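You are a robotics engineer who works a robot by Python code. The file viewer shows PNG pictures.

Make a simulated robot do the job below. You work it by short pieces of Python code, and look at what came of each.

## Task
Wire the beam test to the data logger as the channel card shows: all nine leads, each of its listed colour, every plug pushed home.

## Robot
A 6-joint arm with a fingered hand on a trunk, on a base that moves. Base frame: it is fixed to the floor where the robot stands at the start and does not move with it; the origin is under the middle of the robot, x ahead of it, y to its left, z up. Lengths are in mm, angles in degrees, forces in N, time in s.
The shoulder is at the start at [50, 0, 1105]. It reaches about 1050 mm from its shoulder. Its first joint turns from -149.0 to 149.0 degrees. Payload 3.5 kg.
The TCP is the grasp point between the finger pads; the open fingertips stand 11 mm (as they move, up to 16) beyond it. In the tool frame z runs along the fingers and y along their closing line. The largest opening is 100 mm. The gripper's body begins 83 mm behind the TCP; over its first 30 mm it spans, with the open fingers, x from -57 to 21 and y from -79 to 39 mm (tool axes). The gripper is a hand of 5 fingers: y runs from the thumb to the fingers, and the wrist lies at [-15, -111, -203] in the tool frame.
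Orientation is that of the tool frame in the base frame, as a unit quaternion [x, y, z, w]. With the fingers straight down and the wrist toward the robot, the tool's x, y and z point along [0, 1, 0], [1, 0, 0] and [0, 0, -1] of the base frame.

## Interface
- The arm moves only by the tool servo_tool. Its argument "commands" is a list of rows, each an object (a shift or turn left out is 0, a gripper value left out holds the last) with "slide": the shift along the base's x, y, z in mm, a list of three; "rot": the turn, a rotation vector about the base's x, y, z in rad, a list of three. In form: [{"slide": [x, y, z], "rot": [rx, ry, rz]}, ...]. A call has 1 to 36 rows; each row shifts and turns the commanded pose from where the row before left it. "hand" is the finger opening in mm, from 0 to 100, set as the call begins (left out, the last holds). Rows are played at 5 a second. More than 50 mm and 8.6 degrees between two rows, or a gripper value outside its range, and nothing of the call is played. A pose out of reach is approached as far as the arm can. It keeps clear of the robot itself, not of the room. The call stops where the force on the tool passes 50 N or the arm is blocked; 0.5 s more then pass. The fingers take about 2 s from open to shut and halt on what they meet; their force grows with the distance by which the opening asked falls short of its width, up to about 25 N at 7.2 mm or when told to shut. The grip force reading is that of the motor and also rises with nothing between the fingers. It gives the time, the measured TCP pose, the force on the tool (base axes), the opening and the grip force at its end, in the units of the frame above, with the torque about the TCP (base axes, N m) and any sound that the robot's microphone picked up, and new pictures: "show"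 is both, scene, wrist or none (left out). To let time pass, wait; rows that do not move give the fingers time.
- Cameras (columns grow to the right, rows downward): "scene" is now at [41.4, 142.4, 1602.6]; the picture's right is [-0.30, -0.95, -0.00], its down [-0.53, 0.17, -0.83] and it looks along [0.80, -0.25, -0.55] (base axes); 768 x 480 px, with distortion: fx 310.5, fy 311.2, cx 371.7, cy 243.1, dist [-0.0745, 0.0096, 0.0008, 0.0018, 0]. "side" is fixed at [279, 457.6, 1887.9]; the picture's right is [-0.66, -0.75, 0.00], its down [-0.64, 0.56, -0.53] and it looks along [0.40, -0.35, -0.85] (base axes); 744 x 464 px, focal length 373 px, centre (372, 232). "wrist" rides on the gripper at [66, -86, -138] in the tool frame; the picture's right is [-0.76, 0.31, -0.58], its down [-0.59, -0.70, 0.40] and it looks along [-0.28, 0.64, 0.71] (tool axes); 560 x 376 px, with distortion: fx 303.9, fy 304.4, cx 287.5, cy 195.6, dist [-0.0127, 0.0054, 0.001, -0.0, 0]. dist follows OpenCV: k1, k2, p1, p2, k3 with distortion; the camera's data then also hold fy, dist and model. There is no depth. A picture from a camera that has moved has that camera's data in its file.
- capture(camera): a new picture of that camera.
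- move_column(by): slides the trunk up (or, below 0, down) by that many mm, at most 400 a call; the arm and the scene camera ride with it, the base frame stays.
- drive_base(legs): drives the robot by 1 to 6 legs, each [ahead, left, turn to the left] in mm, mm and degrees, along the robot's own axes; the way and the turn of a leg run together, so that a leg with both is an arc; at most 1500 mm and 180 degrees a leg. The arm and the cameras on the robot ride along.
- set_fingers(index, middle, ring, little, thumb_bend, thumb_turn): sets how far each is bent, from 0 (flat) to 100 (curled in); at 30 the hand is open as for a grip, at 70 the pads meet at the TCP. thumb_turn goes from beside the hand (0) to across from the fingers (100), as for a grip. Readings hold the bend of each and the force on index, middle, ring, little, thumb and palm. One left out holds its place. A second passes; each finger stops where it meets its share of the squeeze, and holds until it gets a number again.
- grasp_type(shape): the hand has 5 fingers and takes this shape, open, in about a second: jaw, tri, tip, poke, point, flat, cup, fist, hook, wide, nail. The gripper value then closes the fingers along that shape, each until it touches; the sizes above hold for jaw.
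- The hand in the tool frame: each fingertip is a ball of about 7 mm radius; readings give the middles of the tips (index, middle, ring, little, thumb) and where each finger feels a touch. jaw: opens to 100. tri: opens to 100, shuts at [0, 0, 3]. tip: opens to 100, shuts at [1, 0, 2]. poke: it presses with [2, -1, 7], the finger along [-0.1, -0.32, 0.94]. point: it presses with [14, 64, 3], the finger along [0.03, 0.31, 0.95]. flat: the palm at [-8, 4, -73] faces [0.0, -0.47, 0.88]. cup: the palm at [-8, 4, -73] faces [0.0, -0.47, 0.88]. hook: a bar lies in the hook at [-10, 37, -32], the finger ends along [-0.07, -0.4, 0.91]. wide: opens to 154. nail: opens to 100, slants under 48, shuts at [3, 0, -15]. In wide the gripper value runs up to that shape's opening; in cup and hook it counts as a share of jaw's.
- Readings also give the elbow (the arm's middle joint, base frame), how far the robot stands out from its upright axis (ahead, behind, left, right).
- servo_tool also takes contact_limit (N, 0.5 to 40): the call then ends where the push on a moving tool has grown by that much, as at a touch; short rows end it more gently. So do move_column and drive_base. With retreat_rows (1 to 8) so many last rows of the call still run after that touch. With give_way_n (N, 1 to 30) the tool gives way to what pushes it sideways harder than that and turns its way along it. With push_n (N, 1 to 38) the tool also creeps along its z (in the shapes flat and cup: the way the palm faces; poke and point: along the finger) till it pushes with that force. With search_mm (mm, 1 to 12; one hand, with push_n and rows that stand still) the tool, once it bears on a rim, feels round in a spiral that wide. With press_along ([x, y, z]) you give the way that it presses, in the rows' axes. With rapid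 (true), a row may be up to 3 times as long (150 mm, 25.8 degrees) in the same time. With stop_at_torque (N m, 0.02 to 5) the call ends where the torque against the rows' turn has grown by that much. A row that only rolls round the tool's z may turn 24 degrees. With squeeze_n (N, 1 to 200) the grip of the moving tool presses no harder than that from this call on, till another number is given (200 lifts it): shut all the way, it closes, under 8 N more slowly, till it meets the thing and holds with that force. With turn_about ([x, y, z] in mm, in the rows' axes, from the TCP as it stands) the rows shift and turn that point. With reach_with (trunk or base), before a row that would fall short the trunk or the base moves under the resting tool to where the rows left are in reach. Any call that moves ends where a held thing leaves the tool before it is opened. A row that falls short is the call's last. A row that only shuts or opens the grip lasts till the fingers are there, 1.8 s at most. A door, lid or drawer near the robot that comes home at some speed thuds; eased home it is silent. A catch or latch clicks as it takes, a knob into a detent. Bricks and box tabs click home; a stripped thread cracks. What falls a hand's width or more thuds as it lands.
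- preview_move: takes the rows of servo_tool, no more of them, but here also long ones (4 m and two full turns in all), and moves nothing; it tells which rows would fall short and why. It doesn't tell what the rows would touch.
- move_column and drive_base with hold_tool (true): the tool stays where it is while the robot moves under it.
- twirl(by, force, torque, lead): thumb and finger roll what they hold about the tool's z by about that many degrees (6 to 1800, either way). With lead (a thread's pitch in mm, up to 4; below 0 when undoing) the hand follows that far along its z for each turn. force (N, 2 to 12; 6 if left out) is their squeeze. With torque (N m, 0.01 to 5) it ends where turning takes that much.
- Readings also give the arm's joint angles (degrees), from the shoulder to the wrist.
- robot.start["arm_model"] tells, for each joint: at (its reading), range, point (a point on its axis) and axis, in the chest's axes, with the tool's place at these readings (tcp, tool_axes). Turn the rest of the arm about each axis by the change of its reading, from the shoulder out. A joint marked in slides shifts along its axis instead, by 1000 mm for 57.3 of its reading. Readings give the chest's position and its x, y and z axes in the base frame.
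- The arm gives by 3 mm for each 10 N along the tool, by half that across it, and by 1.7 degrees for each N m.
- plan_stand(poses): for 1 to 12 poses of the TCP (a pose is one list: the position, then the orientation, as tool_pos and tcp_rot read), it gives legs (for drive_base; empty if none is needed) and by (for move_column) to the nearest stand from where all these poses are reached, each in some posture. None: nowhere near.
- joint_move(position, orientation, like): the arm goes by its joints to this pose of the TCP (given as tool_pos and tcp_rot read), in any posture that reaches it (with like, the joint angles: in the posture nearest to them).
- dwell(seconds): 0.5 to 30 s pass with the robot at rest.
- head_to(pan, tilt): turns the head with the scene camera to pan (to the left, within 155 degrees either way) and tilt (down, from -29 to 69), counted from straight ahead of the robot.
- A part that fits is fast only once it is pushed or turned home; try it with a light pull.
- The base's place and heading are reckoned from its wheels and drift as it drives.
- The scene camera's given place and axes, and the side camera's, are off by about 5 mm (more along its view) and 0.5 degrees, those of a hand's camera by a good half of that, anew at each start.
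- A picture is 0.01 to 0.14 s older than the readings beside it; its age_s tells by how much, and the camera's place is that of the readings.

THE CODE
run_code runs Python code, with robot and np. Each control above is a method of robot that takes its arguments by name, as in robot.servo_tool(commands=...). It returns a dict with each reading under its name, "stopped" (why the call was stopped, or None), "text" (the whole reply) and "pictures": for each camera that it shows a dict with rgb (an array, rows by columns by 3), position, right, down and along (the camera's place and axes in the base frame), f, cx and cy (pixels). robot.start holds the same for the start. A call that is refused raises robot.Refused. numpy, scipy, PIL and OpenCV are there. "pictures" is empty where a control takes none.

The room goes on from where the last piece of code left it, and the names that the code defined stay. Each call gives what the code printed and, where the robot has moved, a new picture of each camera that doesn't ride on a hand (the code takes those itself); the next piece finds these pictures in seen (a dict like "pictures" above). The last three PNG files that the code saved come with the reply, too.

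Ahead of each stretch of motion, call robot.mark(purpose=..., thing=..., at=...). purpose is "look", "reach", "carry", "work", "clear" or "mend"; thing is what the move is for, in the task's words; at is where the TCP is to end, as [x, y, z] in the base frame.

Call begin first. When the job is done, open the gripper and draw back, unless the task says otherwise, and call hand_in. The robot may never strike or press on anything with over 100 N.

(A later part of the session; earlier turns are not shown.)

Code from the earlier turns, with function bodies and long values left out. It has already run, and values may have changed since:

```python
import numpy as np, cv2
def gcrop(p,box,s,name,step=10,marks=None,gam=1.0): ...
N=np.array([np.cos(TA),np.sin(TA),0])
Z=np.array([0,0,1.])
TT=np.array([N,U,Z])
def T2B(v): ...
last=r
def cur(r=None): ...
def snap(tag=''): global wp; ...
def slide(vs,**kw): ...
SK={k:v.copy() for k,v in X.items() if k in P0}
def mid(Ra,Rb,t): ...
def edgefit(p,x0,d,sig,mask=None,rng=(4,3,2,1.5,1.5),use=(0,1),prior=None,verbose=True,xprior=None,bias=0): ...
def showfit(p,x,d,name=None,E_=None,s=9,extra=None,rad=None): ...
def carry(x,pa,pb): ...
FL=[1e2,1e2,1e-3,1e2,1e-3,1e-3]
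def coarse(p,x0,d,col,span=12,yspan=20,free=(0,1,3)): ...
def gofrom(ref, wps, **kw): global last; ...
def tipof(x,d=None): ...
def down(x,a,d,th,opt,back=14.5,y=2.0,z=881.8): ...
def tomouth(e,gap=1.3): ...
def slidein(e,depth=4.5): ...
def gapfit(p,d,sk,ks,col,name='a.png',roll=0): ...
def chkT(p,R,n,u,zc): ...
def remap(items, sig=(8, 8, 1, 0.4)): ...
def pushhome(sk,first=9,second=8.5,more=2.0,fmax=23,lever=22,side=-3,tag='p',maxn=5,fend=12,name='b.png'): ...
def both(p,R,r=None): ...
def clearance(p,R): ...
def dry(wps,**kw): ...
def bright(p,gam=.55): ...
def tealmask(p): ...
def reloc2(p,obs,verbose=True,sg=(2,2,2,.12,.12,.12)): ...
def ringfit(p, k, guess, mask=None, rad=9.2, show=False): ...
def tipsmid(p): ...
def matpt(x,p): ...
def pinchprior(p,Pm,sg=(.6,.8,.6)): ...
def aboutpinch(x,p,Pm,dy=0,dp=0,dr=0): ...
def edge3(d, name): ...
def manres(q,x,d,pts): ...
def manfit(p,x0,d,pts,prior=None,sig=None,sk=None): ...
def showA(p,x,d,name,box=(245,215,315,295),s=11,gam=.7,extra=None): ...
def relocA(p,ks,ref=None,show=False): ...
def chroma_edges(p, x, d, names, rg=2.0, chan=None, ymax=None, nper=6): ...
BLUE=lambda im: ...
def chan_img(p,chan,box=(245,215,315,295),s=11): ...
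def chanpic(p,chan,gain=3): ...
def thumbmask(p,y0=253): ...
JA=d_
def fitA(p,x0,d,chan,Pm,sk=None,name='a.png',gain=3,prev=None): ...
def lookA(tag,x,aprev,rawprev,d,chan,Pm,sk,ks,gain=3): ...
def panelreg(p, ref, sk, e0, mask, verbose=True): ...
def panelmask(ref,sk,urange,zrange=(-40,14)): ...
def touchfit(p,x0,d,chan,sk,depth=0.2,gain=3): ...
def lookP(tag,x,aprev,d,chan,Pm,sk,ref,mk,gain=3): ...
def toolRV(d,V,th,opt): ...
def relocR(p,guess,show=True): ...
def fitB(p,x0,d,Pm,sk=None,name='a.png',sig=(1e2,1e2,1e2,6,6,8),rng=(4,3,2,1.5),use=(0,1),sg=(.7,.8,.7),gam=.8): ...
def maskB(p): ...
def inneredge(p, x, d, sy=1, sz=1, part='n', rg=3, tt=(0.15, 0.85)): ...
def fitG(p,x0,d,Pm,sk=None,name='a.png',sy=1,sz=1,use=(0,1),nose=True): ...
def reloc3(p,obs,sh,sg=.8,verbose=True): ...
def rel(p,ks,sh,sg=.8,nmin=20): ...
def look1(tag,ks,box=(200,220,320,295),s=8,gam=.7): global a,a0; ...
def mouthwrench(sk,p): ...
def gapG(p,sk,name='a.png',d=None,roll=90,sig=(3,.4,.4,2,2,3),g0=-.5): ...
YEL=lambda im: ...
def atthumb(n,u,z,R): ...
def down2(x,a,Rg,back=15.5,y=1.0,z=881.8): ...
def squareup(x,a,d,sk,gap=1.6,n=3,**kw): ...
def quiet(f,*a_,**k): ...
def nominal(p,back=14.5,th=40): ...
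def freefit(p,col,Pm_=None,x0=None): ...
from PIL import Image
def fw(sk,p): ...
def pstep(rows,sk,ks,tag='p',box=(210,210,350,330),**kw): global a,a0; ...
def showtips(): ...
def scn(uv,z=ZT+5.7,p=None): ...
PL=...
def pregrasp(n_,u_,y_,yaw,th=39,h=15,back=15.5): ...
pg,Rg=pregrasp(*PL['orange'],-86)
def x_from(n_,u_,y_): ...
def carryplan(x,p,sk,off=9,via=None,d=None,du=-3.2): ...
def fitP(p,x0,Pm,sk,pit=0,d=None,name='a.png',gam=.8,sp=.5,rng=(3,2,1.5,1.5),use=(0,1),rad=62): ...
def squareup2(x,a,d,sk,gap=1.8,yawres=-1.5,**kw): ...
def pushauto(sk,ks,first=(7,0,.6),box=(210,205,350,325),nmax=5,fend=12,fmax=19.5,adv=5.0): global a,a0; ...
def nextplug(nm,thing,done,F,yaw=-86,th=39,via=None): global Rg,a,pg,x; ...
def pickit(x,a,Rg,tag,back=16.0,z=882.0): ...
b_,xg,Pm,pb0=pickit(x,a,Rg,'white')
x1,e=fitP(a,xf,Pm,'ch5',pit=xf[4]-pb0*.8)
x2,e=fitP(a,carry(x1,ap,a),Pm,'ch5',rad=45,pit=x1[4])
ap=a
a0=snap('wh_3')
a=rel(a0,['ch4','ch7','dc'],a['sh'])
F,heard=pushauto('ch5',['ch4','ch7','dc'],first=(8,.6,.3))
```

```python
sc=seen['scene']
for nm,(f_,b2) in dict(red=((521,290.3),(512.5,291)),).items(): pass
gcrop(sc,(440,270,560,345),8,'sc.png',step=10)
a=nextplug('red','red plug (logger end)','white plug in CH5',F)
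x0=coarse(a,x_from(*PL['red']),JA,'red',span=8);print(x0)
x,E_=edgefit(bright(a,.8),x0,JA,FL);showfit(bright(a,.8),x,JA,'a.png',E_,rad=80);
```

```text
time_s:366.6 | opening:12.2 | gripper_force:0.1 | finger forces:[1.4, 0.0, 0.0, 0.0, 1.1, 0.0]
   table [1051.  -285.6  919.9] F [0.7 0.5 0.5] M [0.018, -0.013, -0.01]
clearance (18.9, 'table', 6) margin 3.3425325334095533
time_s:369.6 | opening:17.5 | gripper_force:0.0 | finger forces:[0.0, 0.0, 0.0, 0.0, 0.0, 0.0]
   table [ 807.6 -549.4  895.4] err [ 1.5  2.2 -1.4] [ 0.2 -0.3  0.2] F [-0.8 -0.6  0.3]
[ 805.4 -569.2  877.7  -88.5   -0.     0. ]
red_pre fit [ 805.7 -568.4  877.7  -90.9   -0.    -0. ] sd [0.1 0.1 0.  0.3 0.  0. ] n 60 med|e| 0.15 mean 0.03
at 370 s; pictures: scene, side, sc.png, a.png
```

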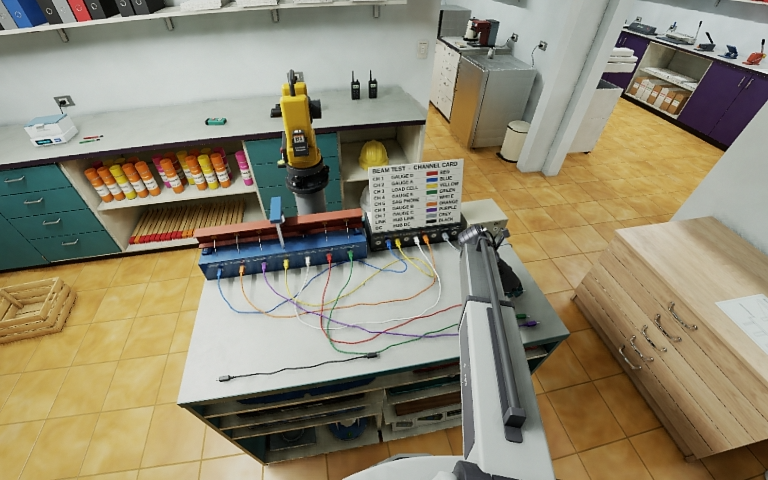

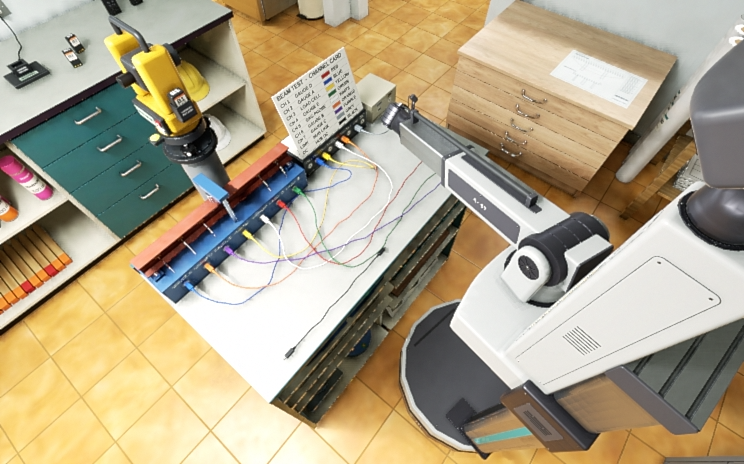

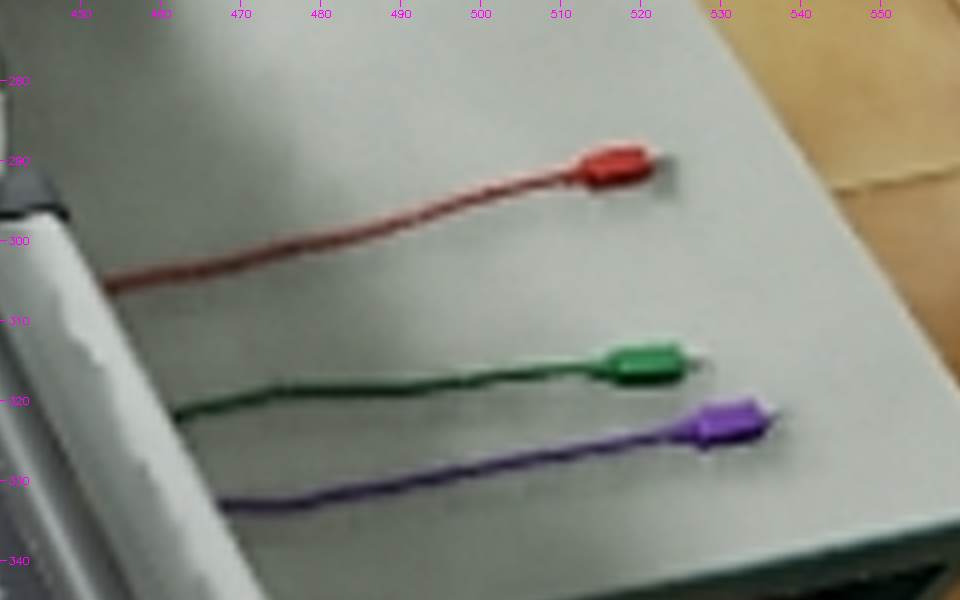

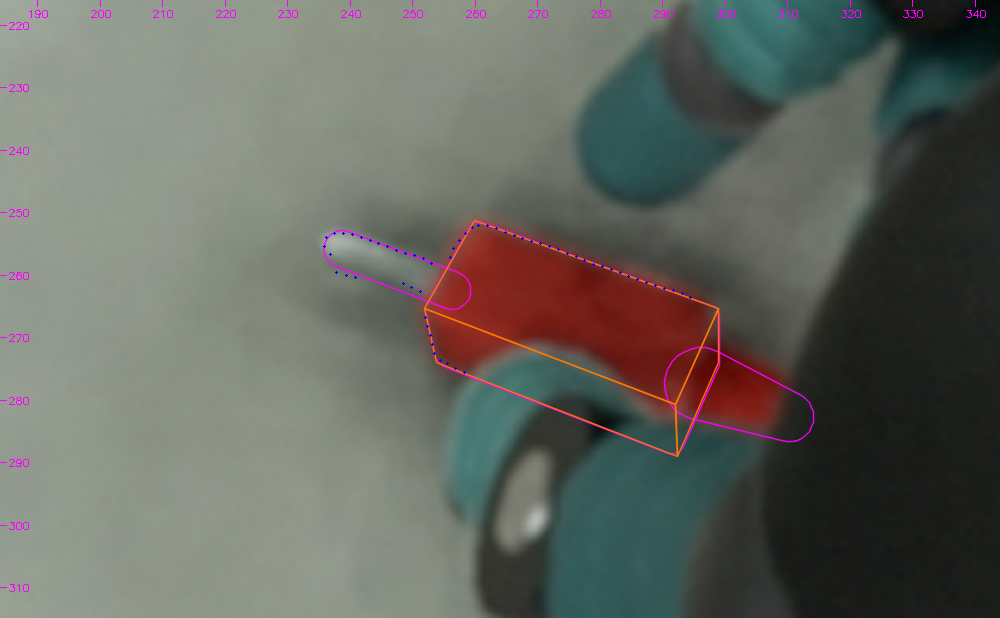

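```python
b_,xg,Pm,pb0=pickit(x,a,Rg,'red',back=16.8,z=881.7)
pt,Rt,p0,Rc=carryplan(xg,b_,'ch1',off=9.5,du=-2.7);print(TT@pt)
wps=[(p0+T2B([3,6,22]),Rc),(T2B([860,-400,950]),mid(Rc,Rt,.3)),(T2B([955,-185,950]),mid(Rc,Rt,.8)),(pt-N*20+Z*6,Rt),(pt,Rt)]
dry(wps,v=32,w=6.5);print(clearance(pt+N*25,Rt))
```

```text
time_s:371.0 | opening:17.5 | gripper_force:0.1 | finger forces:[0.0, 0.0, 0.0, 0.0, 0.5, 0.0]
   moved [ -0.6  -0.8 -14. ] F [ 0.3 -0.5  0.6] [None, None, None, None, [-5.4, -16.7, 10.5]] [ 805.7 -552.8  883.6]
time_s:372.3 | opening:12.1 | gripper_force:14.0 | finger forces:[9.9, 0.1, 0.0, 0.0, 10.0, 0.0]
   table [ 805.7 -552.7  883.4] F [ 1.  -0.1  0.3] M [-0.021, -0.006, 0.01]
[0.7, 13.4, 3.4] [0.5, -9.6, 1.8] [[0.7, 9.4, 3.5], None, None, None, [-0.3, -2.8, 2.0]]
[9.9, 0.1, 0.0, 0.0, 10.0, 0.0] [ 1.  -0.1  0.3]
red_grip fit [ 807.  -569.4  877.7  -84.3   -0.    -0. ] sd [0.1 0.1 0.  0.5 0.  0. ] n 48 med|e| 0.19 mean -0.01
   centre in tool [0.5 1.6 5.8] tcp [ 807.  -552.   881.9]
Pm [-15.3  -0.2   2.5]
red_grip fit [ 806.9 -569.5  877.5  -84.8   -1.    -0.2] sd [0.3 0.2 0.5 0.8 1.1 2.4] n 57 med|e| 0.17 mean -0.02
[1027.6 -148.5  921.6]
18 [(22.8, 'table', 6), (38.4, 'table', 6), (51.1, 'table', 6), (61.3, 'table', 6), (68.3, 'table', 6), (71.9, 'table', 6), (72.3, 'table', 6), (72.3, 'table', 6), (72.3, 'table', 6), (72.3, 'table', 6), (72.3, 'table', 6), (72.3, 'table', 6), (72.3, 'table', 6), (72.3, 'table', 6), (68.0, 'table', 6), (57.7, 'table', 6), (41.6, 'base', 10), (29.0, 'log', 1)]
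[[-47, -100, 168], [-49, -97, 162], [-50, -93, 159], [-51, -87, 154], [-53, -79, 148], [-53, -66, 139], [-53, -61, 136]] margin 4
every row is in reach
fingertips at the last pose, as now bent (base frame): [[1042.0, 29.0, 919.0], [1004.0, 52.0, 946.0], [987.0, 53.0, 943.0], [976.0, 51.0, 945.0], [1038.0, 51.0, 920.0]]
(4.0, 'log', 1)
at 372 s; pictures: scene, side, a.png
```

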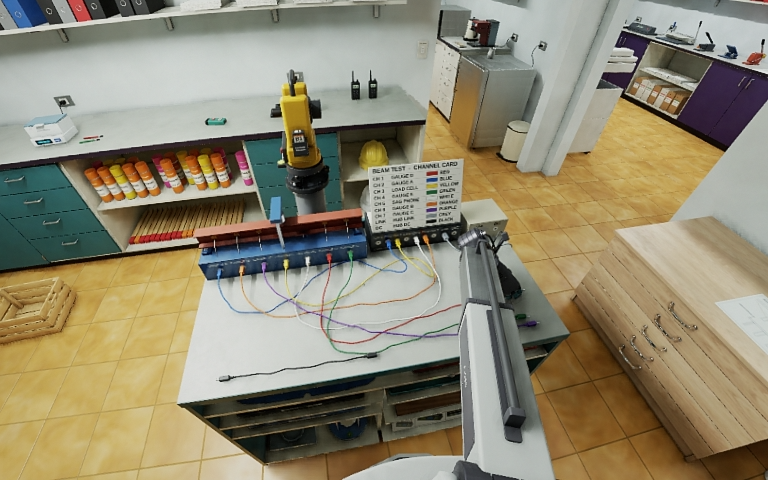

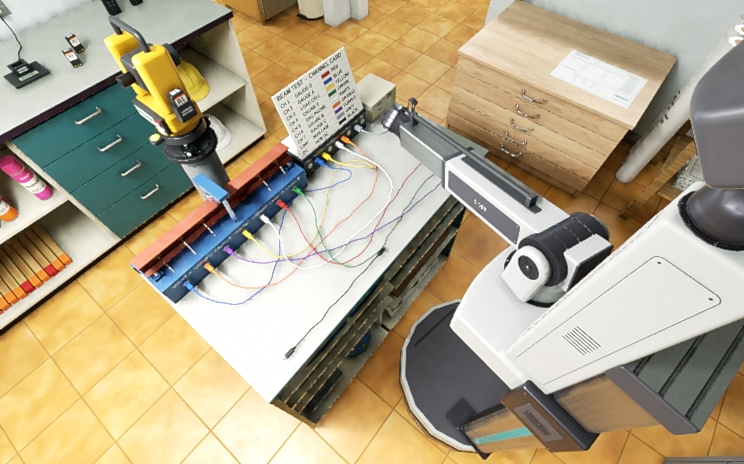

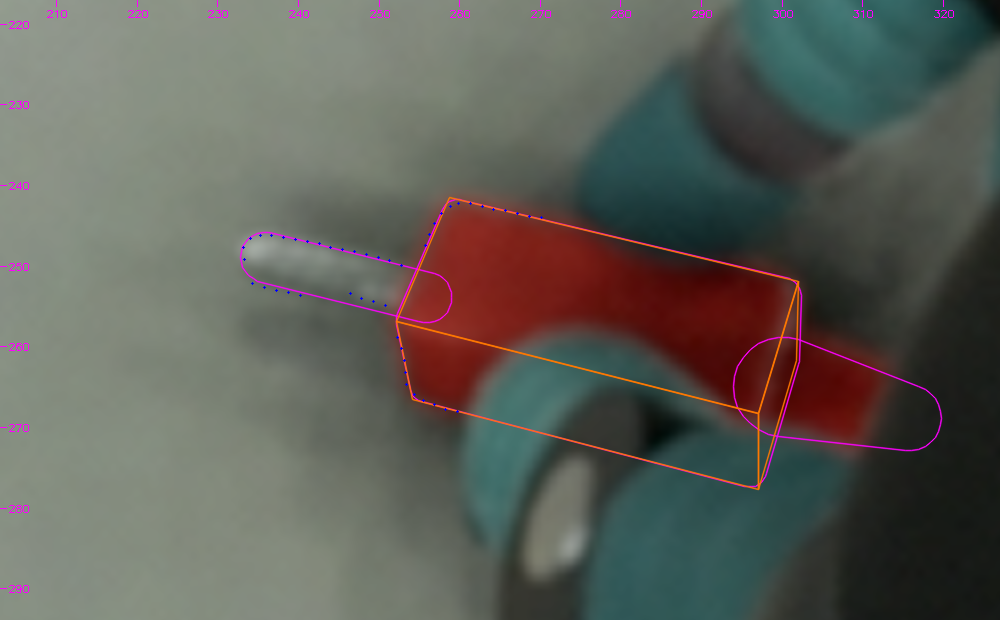

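```python
robot.mark(purpose='carry',thing='red plug to CH1',at=[float(v) for v in pt+N*23])
r=gofrom(b_,wps,v=32,w=6.5)
a0=snap('rd_1');a=rel(a0,['ch1','ch4','ch7'],[-.5,2.7,.7])
xf,e=fitB(a,carry(xg,b_,a),JA,Pm,'ch1',name=None)
x1,e=fitP(a,xf,Pm,'ch1',pit=xf[4]-pb0*.9)
Image.fromarray(a['rgb']).resize((1120,752),Image.LANCZOS).save('w.png')
```

```text
time_s:376.4 | opening:6.7 | gripper_force:25.3 | finger forces:[22.4, 0.0, 0.0, 0.0, 22.5, 0.1]
   table [1025.6 -148.7  923.7] err [-2.  -0.2  2.1] [ 0.2  0.1 -0.3] F [ 0.2 -0.1 -0.1]
reloc ['ch1', 'ch4', 'ch7'] shift [0.1 2.3 0.6] rot [0.07, -0.01, -0.17] res [-0.1, -0.2, -0.0, 0.2, 0.2, -0.0]
rd_1 fit [1043.5 -148.8  918.2   -5.1   -7.2    9.5] sd [0.2 0.3 0.6 0.9 1.5 3.4] n 42 med|e| 0.39 mean 0.07
  e [11.1  2.1  0.8] prior [1.2 0.2 1. ] tips [1.0, 11.7, 2.8] [2.7, -7.6, 1.4]
rd_1 fit [1043.3 -148.4  918.9   -4.6   -6.4   11.8] sd [0.1 0.2 0.3 0.6 0.5 3.6] n 41 med|e| 0.31 mean 0.1
  e [11.3  1.6 -0.1] prior [ 0.8 -0.   0.2] tips [1.0, 11.7, 2.8] [2.7, -7.6, 1.4] tcp [1024.9 -145.7  923.1]
at 376 s; pictures: scene, side, a.png, w.png
```

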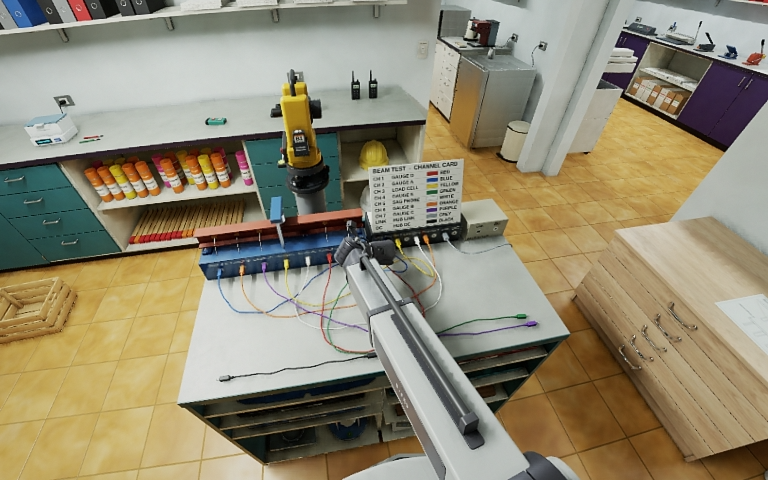

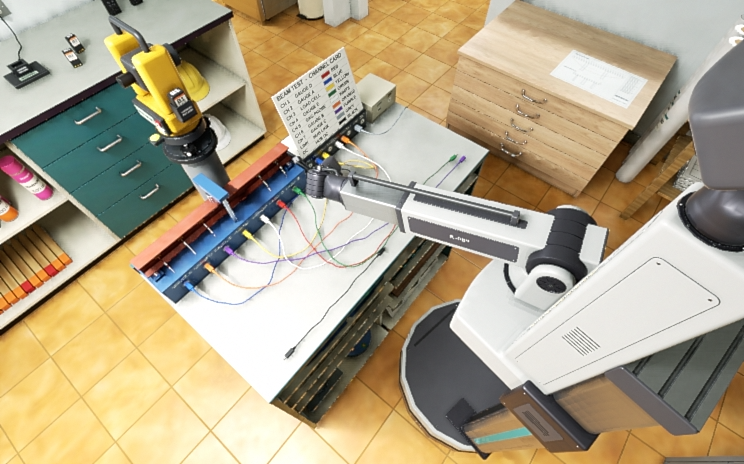

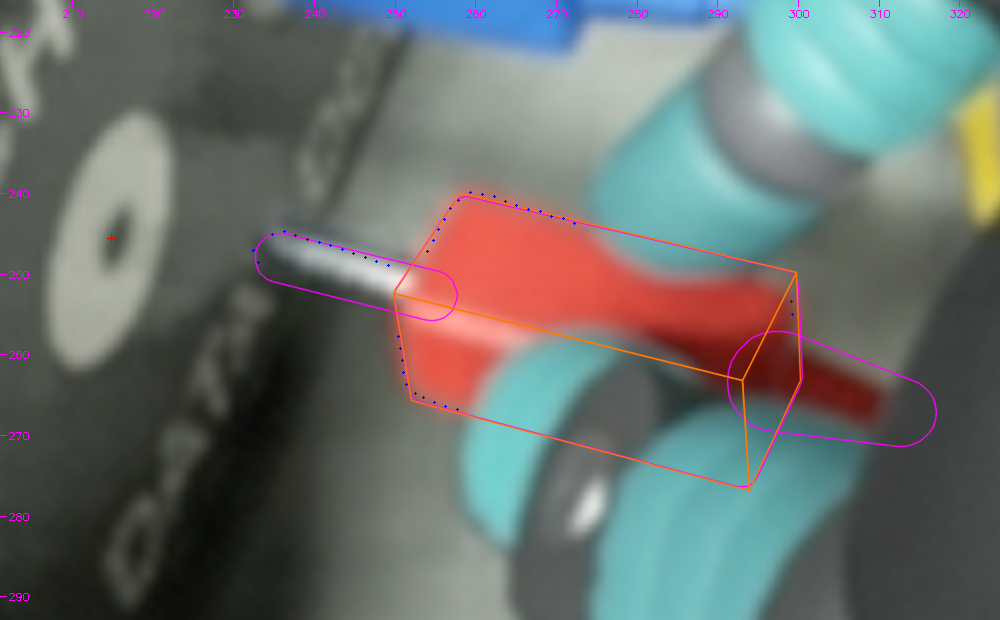

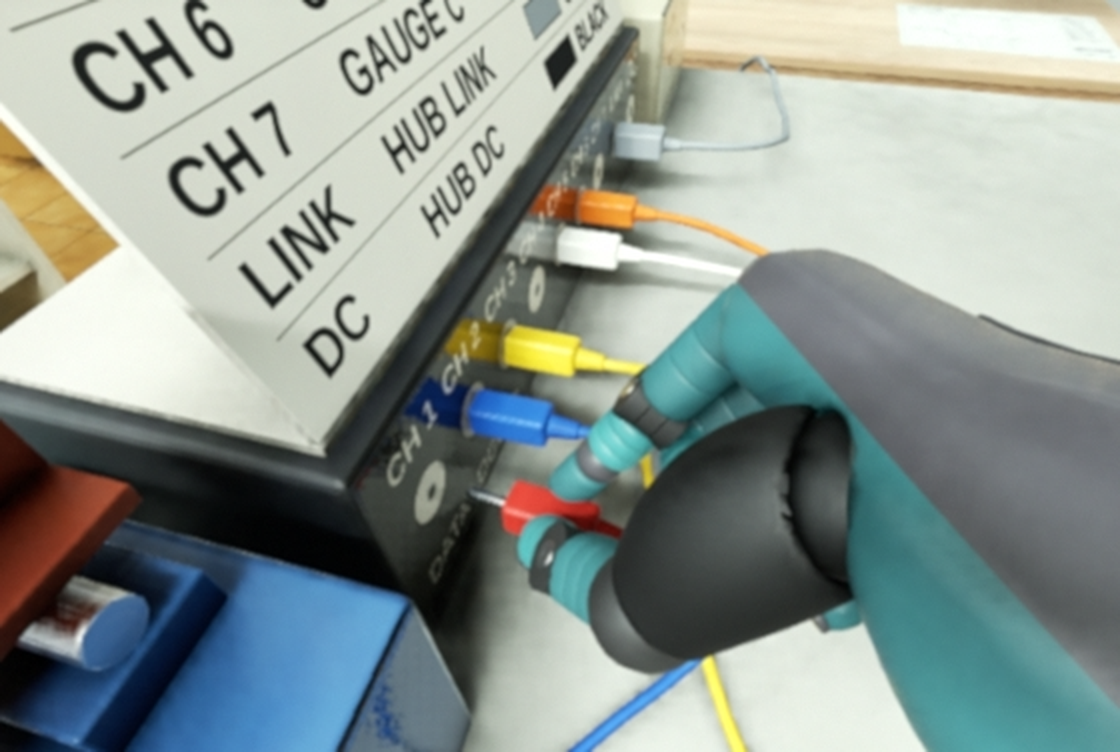

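```python
def chroma(p,w=(1,-.5,-.5),g=2.0,o=20):
    q=dict(p);v=np.clip((p['rgb'].astype(float)@np.array(w))*g+o,0,255).astype(np.uint8);q['rgb']=np.dstack([v]*3);return q
im1=gcrop(bright(b_,.55),(222,228,322,280),10,None);im2=gcrop(bright(a,.55),(222,228,322,280),10,None);Image.fromarray(np.vstack([im1,im2])).save('z.png')
def ratio(p,k=0):
    v=p['rgb'].astype(float)+8;r_=v[...,k]/v.sum(2);q=dict(p);q['rgb']=np.dstack([np.clip((r_-.28)*700,0,255).astype(np.uint8)]*3);return q
im1=gcrop(ratio(b_),(222,228,322,280),10,None);im2=gcrop(ratio(a),(222,228,322,280),10,None);Image.fromarray(np.vstack([im1,im2])).save('z2.png')
```

```text
at 376 s; pictures: z.png, z2.png
```

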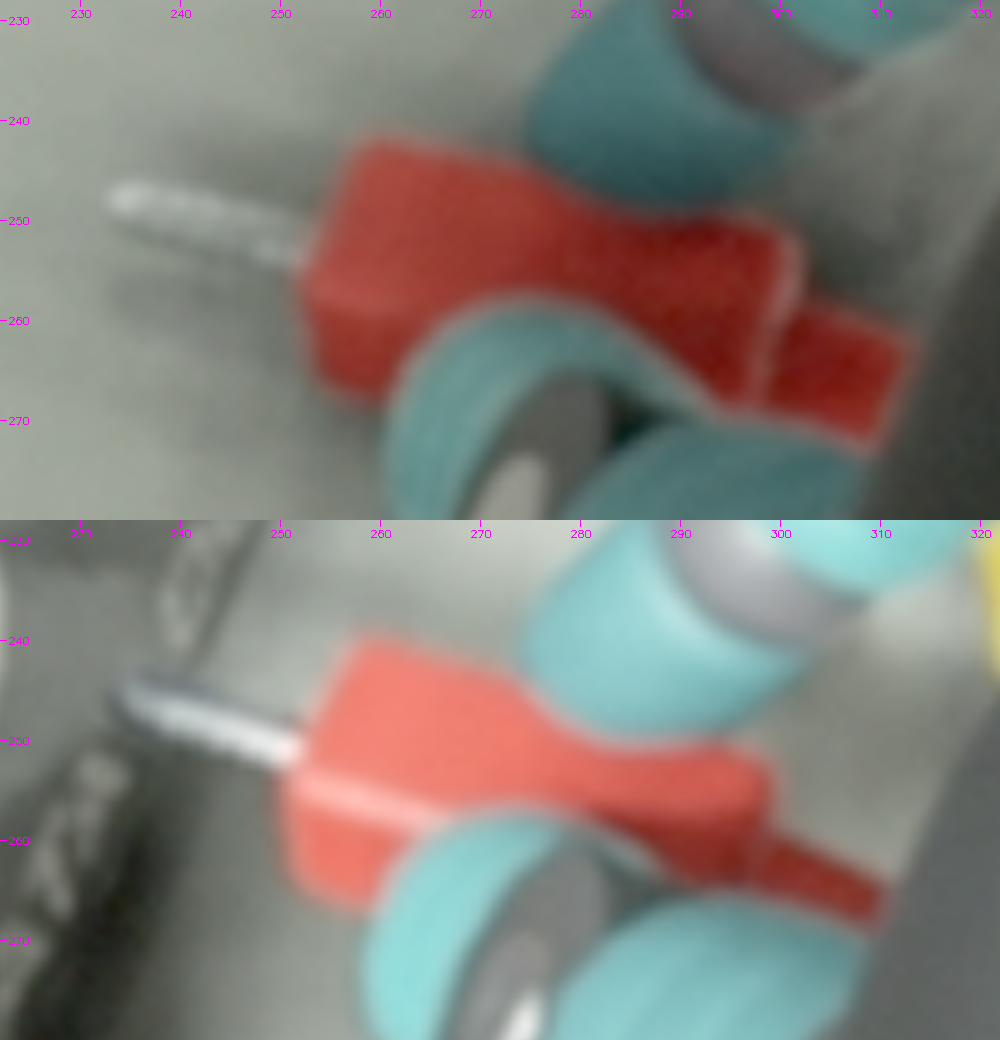

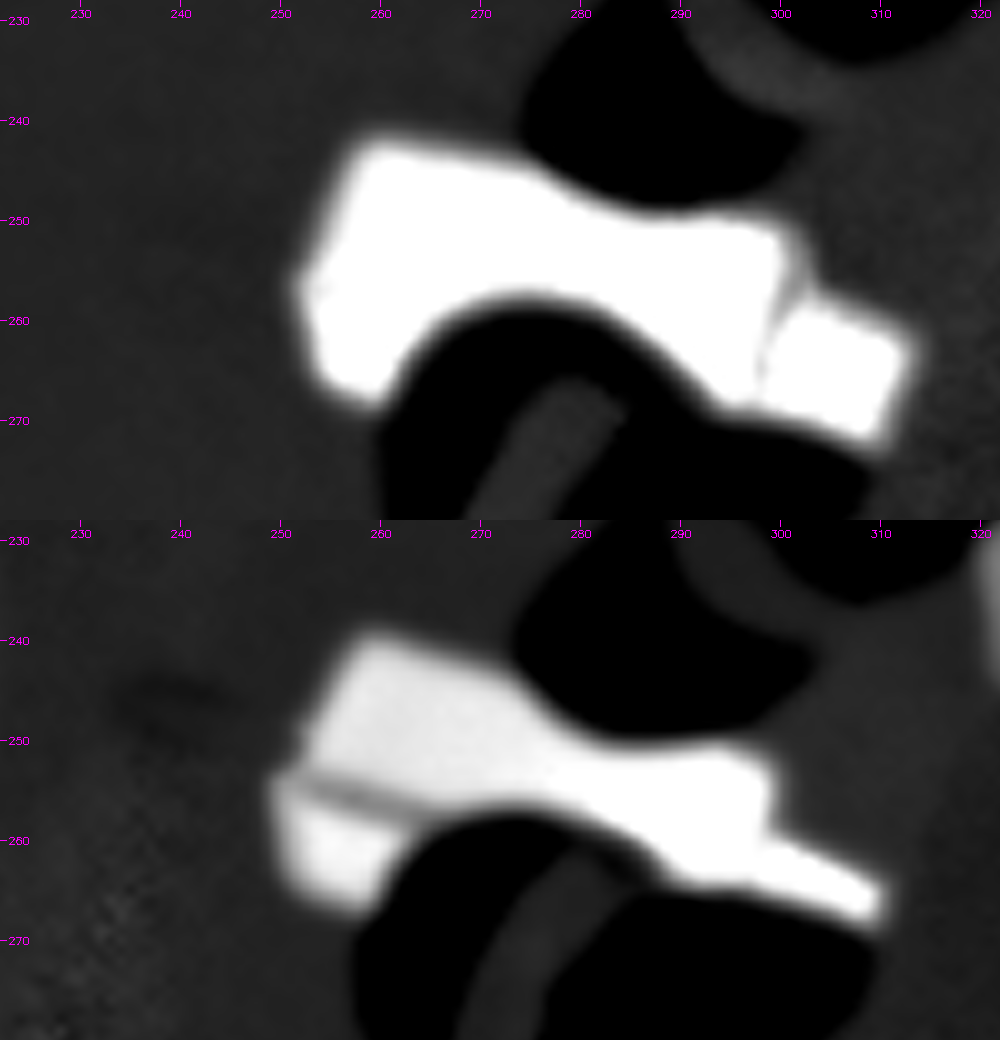

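```python
def compo(p,k,lo=.30,g=600):
    v=p['rgb'].astype(float)+8;r_=v[...,k]/v.sum(2) if isinstance(k,int) else (v@np.array(k))/v.sum(2)
    lum=255*(p['rgb'].mean(2)/255.)**.7
    q=dict(p);q['rgb']=np.dstack([np.clip((r_-lo)*g,0,255),lum*.9,lum*.9]).astype(np.uint8);return q
def tmask(p):
    v=p['rgb'].astype(float)+4;t=((v[...,1]+v[...,2])/2-v[...,0])/v.mean(2);m=((t>.3)&(np.abs(v[...,1]-v[...,2])<.22*v.mean(2))).astype(np.uint8)
    m=cv2.morphologyEx(m,cv2.MORPH_CLOSE,np.ones((9,9),np.uint8)) if False else m
    yy,xx=np.mgrid[:376,:560];m[(xx>306)]=1;m[(yy>266)&(xx>264)]=1;return m
ims=[]
for p,x0 in ((b_,xg),(a,x1)):
    x0=np.array(x0);x0[4]=0 if p is b_ else -2
    xx,E_=edgefit(compo(p,0,g=420),x0,JA,(1e2,1e2,1e2,6,6,8),rng=(3,2,1.5,1.5),prior=pinchprior(p,Pm,(.7,.8,.5)),mask=tmask(p))
    ims.append(showfit(bright(p,.7),xx,JA,None,E_,rad=50))
print(TT@(SK['ch1']-tipof(xx,JA)))
Image.fromarray(np.vstack([i[:550,:890] for i in ims])).save('z.png')
```

```text
red_grip fit [ 806.9 -569.4  877.5  -84.7   -0.9   -2. ] sd [0.3 0.2 0.5 0.8 1.3 2.1] n 57 med|e| 0.19 mean -0.02
rd_1 fit [1043.5 -148.8  918.1   -6.3   -9.2   13.5] sd [0.2 0.3 0.5 0.9 1.5 3.4] n 44 med|e| 0.35 mean 0.08
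[11.2  2.4  1.4]
at 376 s; pictures: z.png
```

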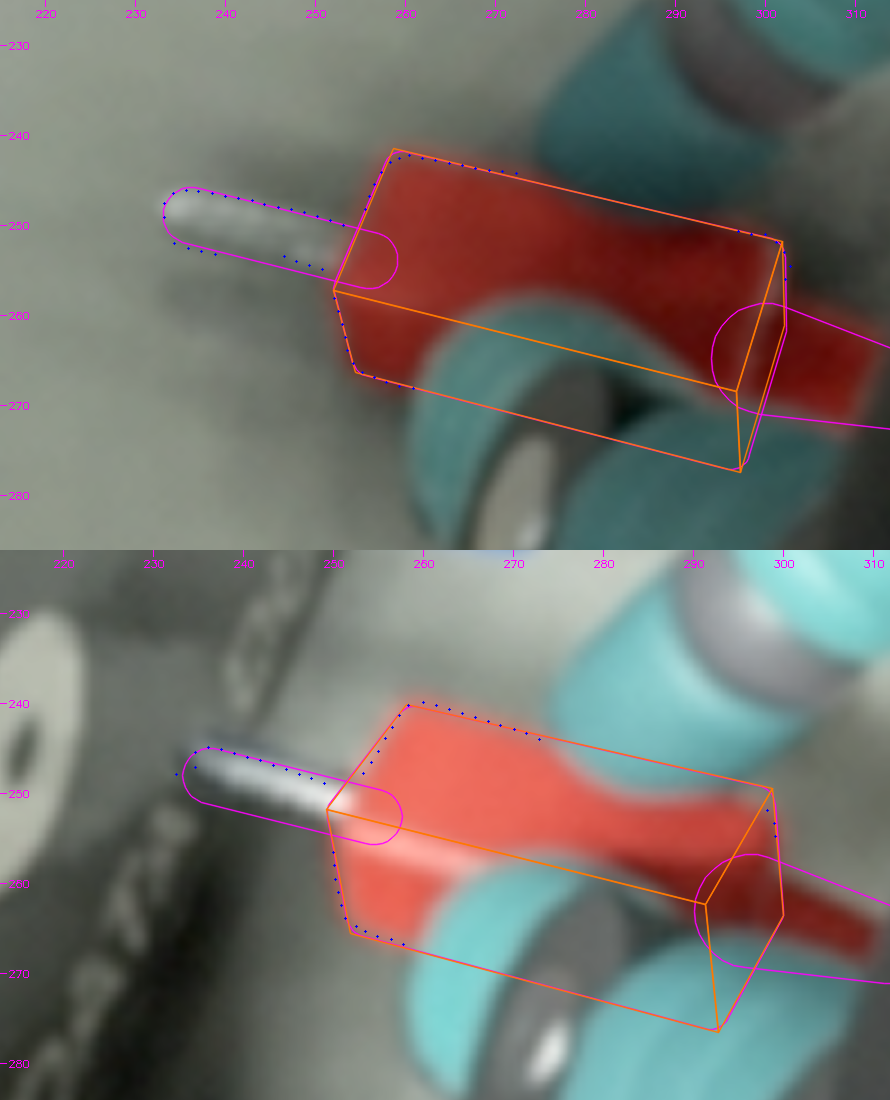

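```python
ims=[]
for p,x0 in ((b_,xg),(a,x1)):
  for pit in (0,-5):
    x0=np.array(x0);x0[4]=pit
    if p is a: x0[3]=-7;x0[5]=5
    xx,E_=edgefit(compo(p,0,g=420),x0,JA,(1e2,1e2,1e2,6,6,8),rng=(3,2,1.5,1.5),prior=pinchprior(p,Pm,(.7,.8,.5)),mask=tmask(p),use=(0,))
  ims.append(showfit(bright(p,.7),xx,JA,None,E_,rad=50))
print(TT@(SK['ch1']-tipof(xx,JA)))
Image.fromarray(np.vstack([i[:550,:890] for i in ims])).save('z.png')
```

```text
red_grip fit [ 806.9 -569.4  877.4  -84.6   -1.1   -1.9] sd [0.3 0.2 0.6 1.4 2.1 2.5] n 32 med|e| 0.14 mean -0.01
red_grip fit [ 805.6 -569.8  875.2  -90.7  -10.4    2.4] sd [0.3 0.2 0.5 1.  1.7 2.3] n 31 med|e| 0.22 mean 0.01
rd_1 fit [1043.4 -149.1  918.6  -10.2   -7.    11.5] sd [0.2 0.3 0.4 0.9 1.5 2.9] n 34 med|e| 0.16 mean -0.04
rd_1 fit [1043.4 -149.2  918.6  -10.4   -7.    11.6] sd [0.2 0.3 0.5 0.9 1.5 2.9] n 32 med|e| 0.09 mean -0.04
[11.4  3.8  0.4]
at 376 s; pictures: z.png
```

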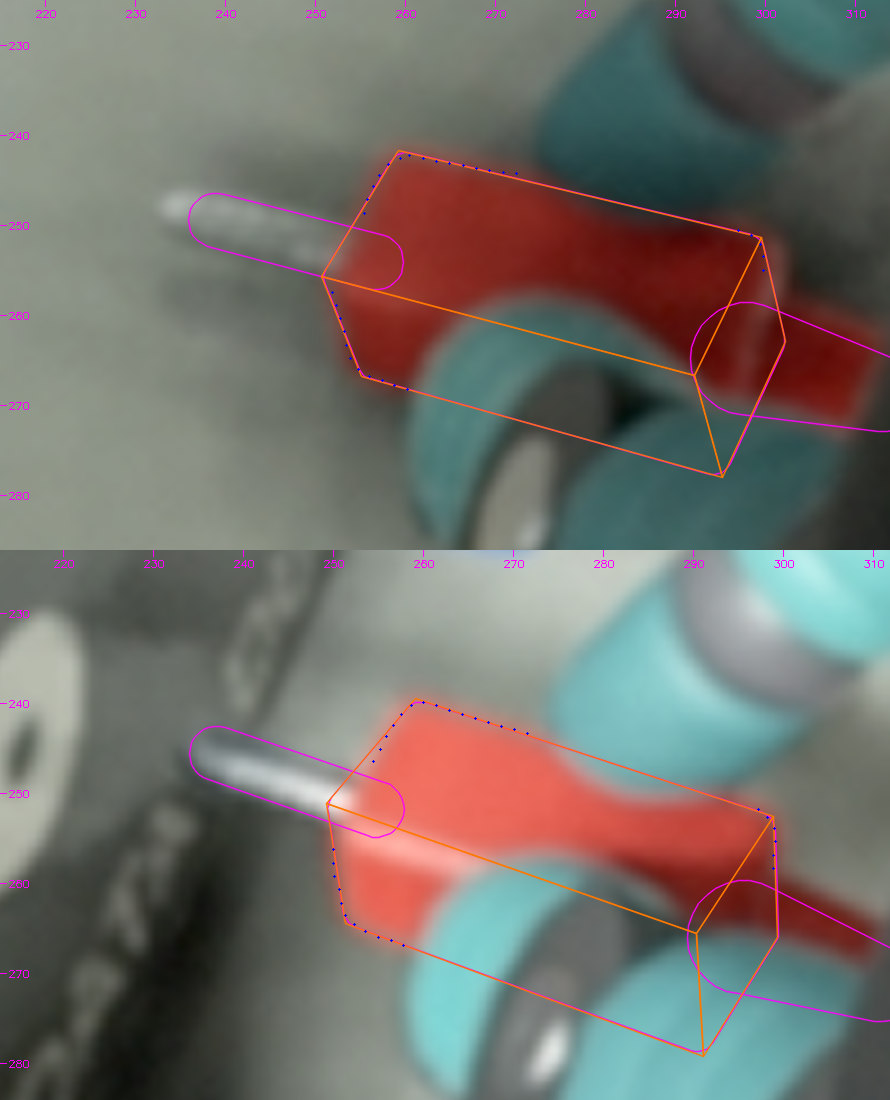

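```python
x0=np.array(xx);x0[4]=-3;x0[3]=-8
x1,E_=edgefit(compo(a,0,g=420),x0,JA,(1e2,1e2,1e2,6,.3,8),rng=(2,1.5,1.5),prior=pinchprior(a,Pm,(.7,.8,.35)),mask=tmask(a),use=(0,));print(TT@(SK['ch1']-tipof(x1,JA)))
r=squareup2(x1,a,JA,'ch1',gap=2.3,yawres=-2)
ap=a;a0=snap('rd_2');a=rel(a0,['ch4','ch7'],a['sh'])
xc=carry(x1,ap,a)
x2,E_=edgefit(compo(a,0,g=420),xc,JA,(1e2,1e2,1e2,6,.3,8),rng=(2,1.5,1.5),prior=pinchprior(a,Pm,(.7,.8,.35)),mask=tmask(a),use=(0,));print(TT@(SK['ch1']-tipof(x2,JA)),last['fingertips'][0],last['fingertips'][4],TT@np.array(last['force']))
showfit(bright(a,.7),x2,JA,'a.png',E_,rad=50,extra=[SK['ch1']])
gcrop(bright(a,.7),(215,228,265,268),16,'z.png');
```

```text
rd_1 fit [1043.4 -148.7  919.5   -8.5   -3.1    9.9] sd [0.1 0.2 0.3 0.7 0.3 2.8] n 33 med|e| 0.23 mean -0.02
[11.3  2.9 -1.5]
   step [ 8.6 -0.5 -1.4] [ 0.  -0.   5.9]
time_s:377.4 | opening:7.9 | gripper_force:24.9 | finger forces:[23.0, 0.1, 0.1, 0.0, 23.0, 0.1]
reloc ['ch4', 'ch7'] shift [0.1 3.1 1. ] rot [-0.02, -0.01, -0.11] res [-0.3, 0.1, 0.3, -0.1]
rd_2 fit [1052.7 -147.3  917.7   -1.    -3.    14.4] sd [0.1 0.2 0.3 0.7 0.3 3.5] n 32 med|e| 0.28 mean -0.11
[ 1.8 -0.4  0.2] [1.0, 11.7, 2.8] [0.7, -9.1, 1.6] [0.2 0.6 0.4]
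at 377 s; pictures: scene, side, a.png, z.png
```

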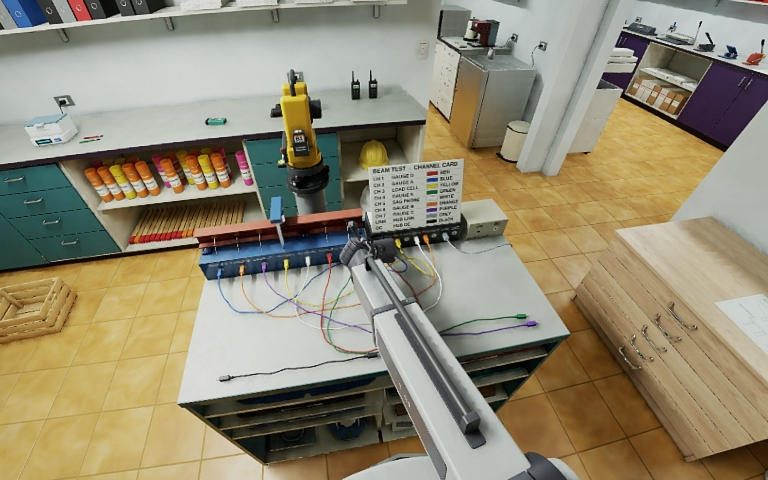

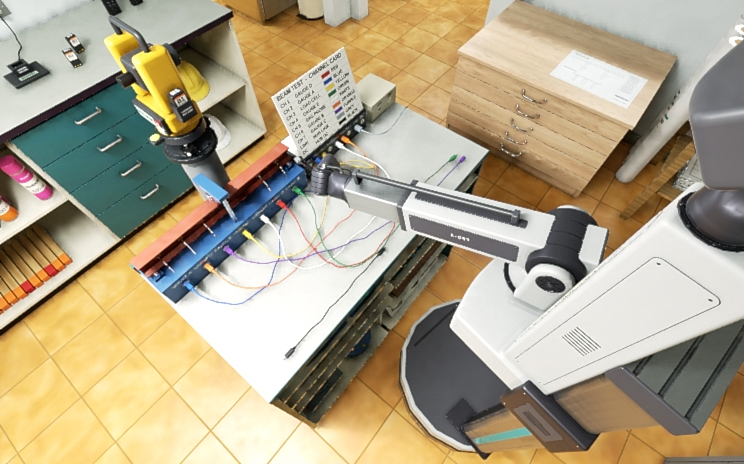

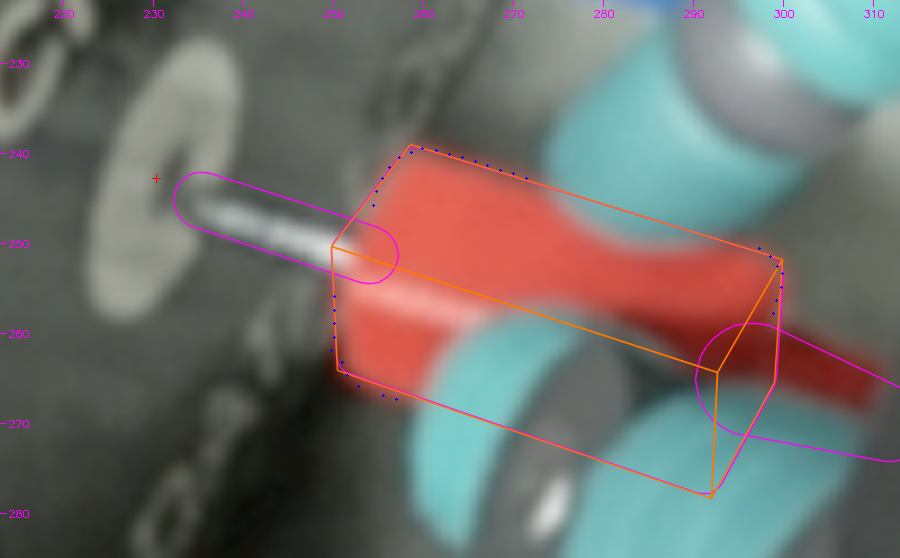

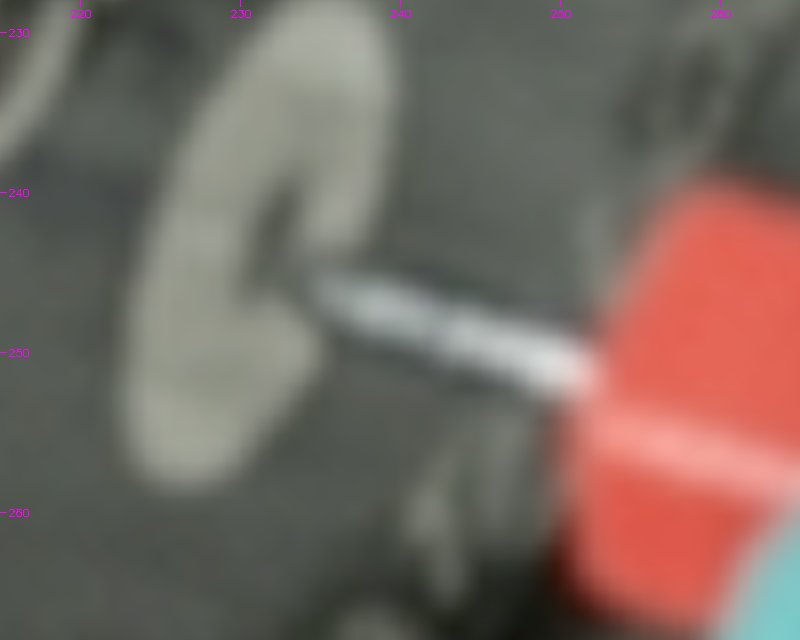

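```python
a=rel(a0,['ch1','ch4','ch7'],a['sh'])
xc=carry(x1,ap,a)
x2,e=fitP(a,xc,Pm,'ch1',pit=-3,rad=45,name=None,rng=(2,1.5,1.5))
x2b,E_=edgefit(compo(a,0,g=420),xc,JA,(1e2,1e2,1e2,6,.3,8),rng=(2,1.5,1.5),prior=pinchprior(a,Pm,(.7,.8,.35)),mask=tmask(a),use=(0,));eb=TT@(SK['ch1']-tipof(x2b,JA));print(eb)
ee=(e+eb)/2+[0,-.2,0];print(ee)
d_=ee[0]+4.2
r=slide([[0,ee[1]*.7,ee[2]*.7],[.6,ee[1]*.3,ee[2]*.3]]+[[(d_-.6)/3,0,0]]*3,contact_limit=2.5)
ap=a;a0=snap('rd_3');a=rel(a0,['ch1','ch4','ch7'],a['sh'])
x3,e=fitP(a,carry(x2,ap,a),Pm,'ch1',rad=45,use=(0,),sp=1.5,pit=x2[4]);mouthwrench('ch1',a);
```

```text
reloc ['ch1', 'ch4', 'ch7'] shift [0.5 3.6 1.6] rot [0.04, -0.02, -0.23] res [-0.2, -0.1, -0.0, 0.2, 0.3, -0.0]
rd_2 fit [1052.8 -147.   918.    -2.1   -3.    10.8] sd [0.1 0.2 0.3 0.5 0.5 2.9] n 53 med|e| 0.38 mean 0.16
  e [ 1.7 -0.4 -0.1] prior [1.6 0.3 0.2] tips [1.0, 11.7, 2.8] [0.7, -9.1, 1.6] tcp [1034.  -145.8  921.5]
rd_2 fit [1052.9 -146.8  918.3   -1.1   -3.    14.5] sd [0.1 0.2 0.3 0.7 0.3 3.5] n 32 med|e| 0.28 mean -0.11
[ 1.5 -0.9 -0.3]
[ 1.6 -0.8 -0.2]
time_s:378.8 | opening:8.0 | gripper_force:25.3 | finger forces:[23.0, 0.0, 0.0, 0.1, 23.1, 0.1]
   table [1039.8 -150.6  920.4] F [-0.6 -0.9 -0.4] M [0.02, -0.004, 0.0]
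reloc ['ch1', 'ch4', 'ch7'] shift [0.8 2.7 1.5] rot [0.06, -0.0, -0.23] res [-0.1, -0.2, -0.1, 0.3, 0.3, -0.0]
rd_3 fit [1057.1 -147.7  918.7    1.1   -3.    10.4] sd [0.1 0.2 0.4 0.9 1.2 3.4] n 31 med|e| 0.19 mean -0.09
  e [-2.6 -0.5 -0.7] prior [1.2 0.4 0. ] tips [1.0, 11.7, 2.8] [0.7, -9.1, 1.6] tcp [1038.8 -147.2  922.3]
   F [-0.6 -0.9 -0.4] r [30.1 -0.8 -5.1] couple [ 24. -19.  28.] tips [1.0, 11.7, 2.8] [0.7, -9.1, 1.6] 23.0 23.1 [[1.3, 8.9, 3.2], None, None, None, [0.4, -3.6, 1.8]]
at 379 s; pictures: scene, side, a.png
```

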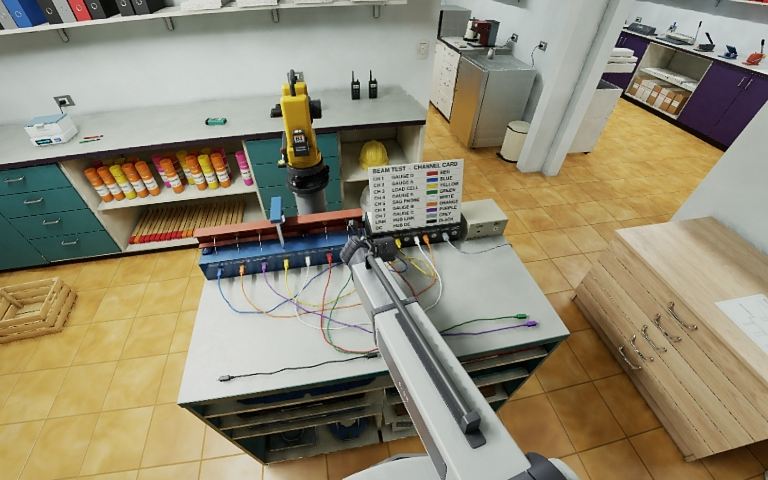

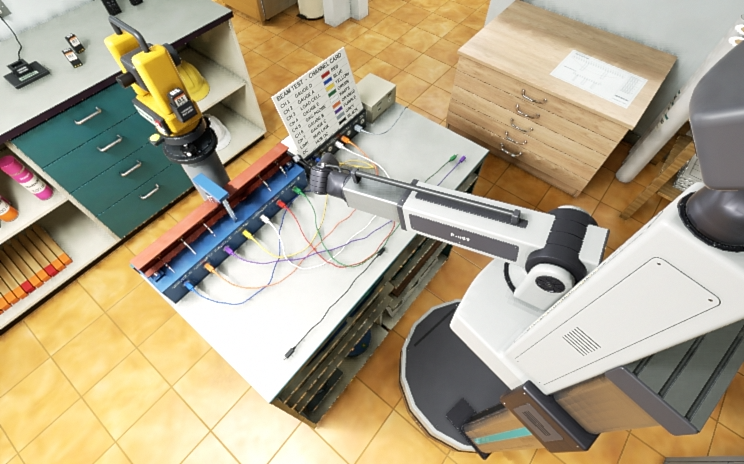

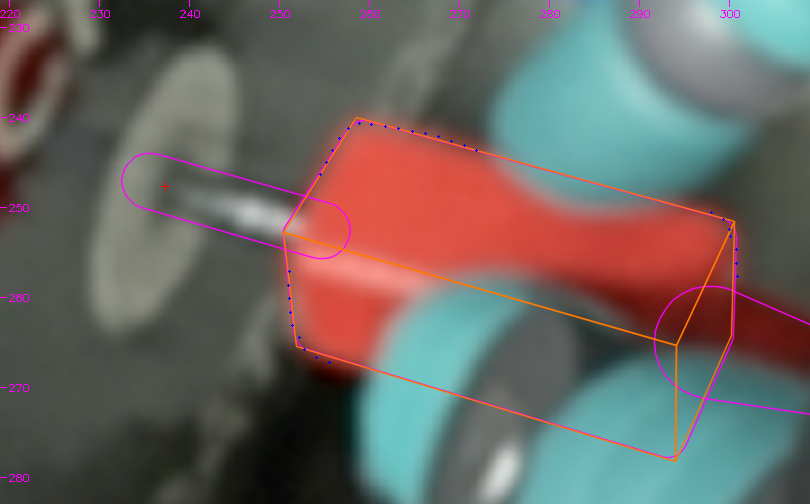

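```python
robot.mark(purpose='work',thing='push red plug home in CH1',at=[float(v) for v in cur()[0]+T2B([12,0,0])])
F,heard=pushauto('ch1',['ch4','ch7'],first=(9.5,-.3,-.4))
xg_=gapfit(a,JA,'ch1',None,None,name=None,roll=5)
```

```text
time_s:379.6 | opening:8.4 | gripper_force:25.0 | finger forces:[23.4, 0.0, 0.1, 0.0, 24.7, 0.0]
   table [1046.6 -151.2  920.9] F [-11.    0.6   1.6] M [0.01, -0.002, -0.04]
reloc ['ch4', 'ch7'] shift [-0.2  3.1  1.4] rot [-0.01, 0.04, -0.13] res [-0.1, 0.1, 0.2, -0.0]
   F [-11.    0.6   1.6] r [24.1 -0.6 -5.2] couple [  8. -20. -48.] tips [1.0, 11.7, 2.8] [-1.2, -8.3, 1.9] 23.4 24.7 [[0.4, 8.7, 2.8], None, None, None, [0.2, -2.9, 2.3]]
   tcp [1044.8 -147.4  922.4]
time_s:380.8 | opening:8.3 | gripper_force:25.0 | finger forces:[23.5, 0.0, 0.1, 0.0, 25.7, 0.1]
   table [1048.1 -150.6  923.3] F [-16.7   0.6   2.1] M [0.031, 0.055, -0.1]
reloc ['ch4', 'ch7'] shift [-1.   3.1  2. ] rot [-0.07, 0.01, -0.13] res [-0.1, 0.0, 0.2, -0.1]
   F [-16.7   0.6   2.1] r [21.2 -1.7 -6.6] couple [ 30. -10. -86.] tips [1.0, 11.7, 2.8] [-2.8, -7.9, 1.9] 23.5 25.7 [[0.9, 9.8, 3.0], None, None, None, [-2.9, -3.2, 0.8]]
   tcp [1047.7 -146.3  923.8]
time_s:381.7 | opening:5.2 | gripper_force:25.2 | finger forces:[20.7, 0.1, 0.0, 0.0, 19.3, 0.0] | heard:snap
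   table [1058.1 -149.3  919.7] F [-3.4 -1.8  0.3] M [0.0, 0.0, -0.12]
reloc ['ch4', 'ch7'] shift [-0.2  3.4  1.6] rot [0.09, -0.01, -0.08] res [-0.2, -0.1, 0.2, 0.2]
   F [-3.4 -1.8  0.3] r [12.9 -2.4 -4.5] couple [  9. -11. -88.] tips [1.0, 9.3, 2.2] [0.0, -4.6, 1.6] 20.7 19.3 [[1.4, 9.1, 1.9], None, None, None, [0.1, -3.1, 0.7]]
   tcp [1056.1 -145.5  921.6]
time_s:382.6 | opening:5.1 | gripper_force:25.2 | finger forces:[20.8, 0.0, 0.0, 0.0, 20.5, 0.1]
   table [1058.4 -148.6  920.9] F [-11.   -1.3  -1.2] M [-0.02, 0.004, -0.15]
reloc ['ch4', 'ch7'] shift [-0.5  3.8  1.1] rot [0.07, 0.03, -0.1] res [-0.1, -0.1, 0.2, 0.1]
   F [-11.   -1.3  -1.2] r [11.4 -2.5 -5. ] couple [ -16.  -66. -108.] tips [1.0, 9.3, 2.2] [-0.6, -5.0, 1.2] 20.8 20.5 [[1.3, 8.7, 2.2], None, None, None, [-1.1, -2.7, 0.3]]
   tcp [1057.5 -145.5  922.2]
time_s:383.1 | opening:5.2 | gripper_force:25.3 | finger forces:[21.7, 0.0, 0.1, 0.0, 21.3, 0.1]
   table [1059.1 -148.7  921.4] F [-11.1  -0.2   1.4] M [0.025, 0.026, -0.14]
reloc ['ch4', 'ch7'] shift [0.3 2.4 2.3] rot [-0.03, -0.06, -0.07] res [-0.1, -0.3, 0.2, 0.2]
   F [-11.1  -0.2   1.4] r [10.9 -2.6 -5.2] couple [  30.  -17. -109.] tips [1.0, 9.3, 2.2] [-2.0, -4.3, 1.6] 21.7 21.3 [[0.3, 9.2, 1.8], None, None, None, [-2.1, -3.0, 0.9]]
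   tcp [1058.  -145.3  922.4]
p fit [1068.5 -148.1  917.2   -0.3    0.1    5.2] sd [0.2 0.9 0.2 2.9 1.5 5.4] n 7 med|e| 0.1 mean 0.0
   gap ch1 0.4 side -0.1
at 383 s; pictures: scene, side, z.png
```

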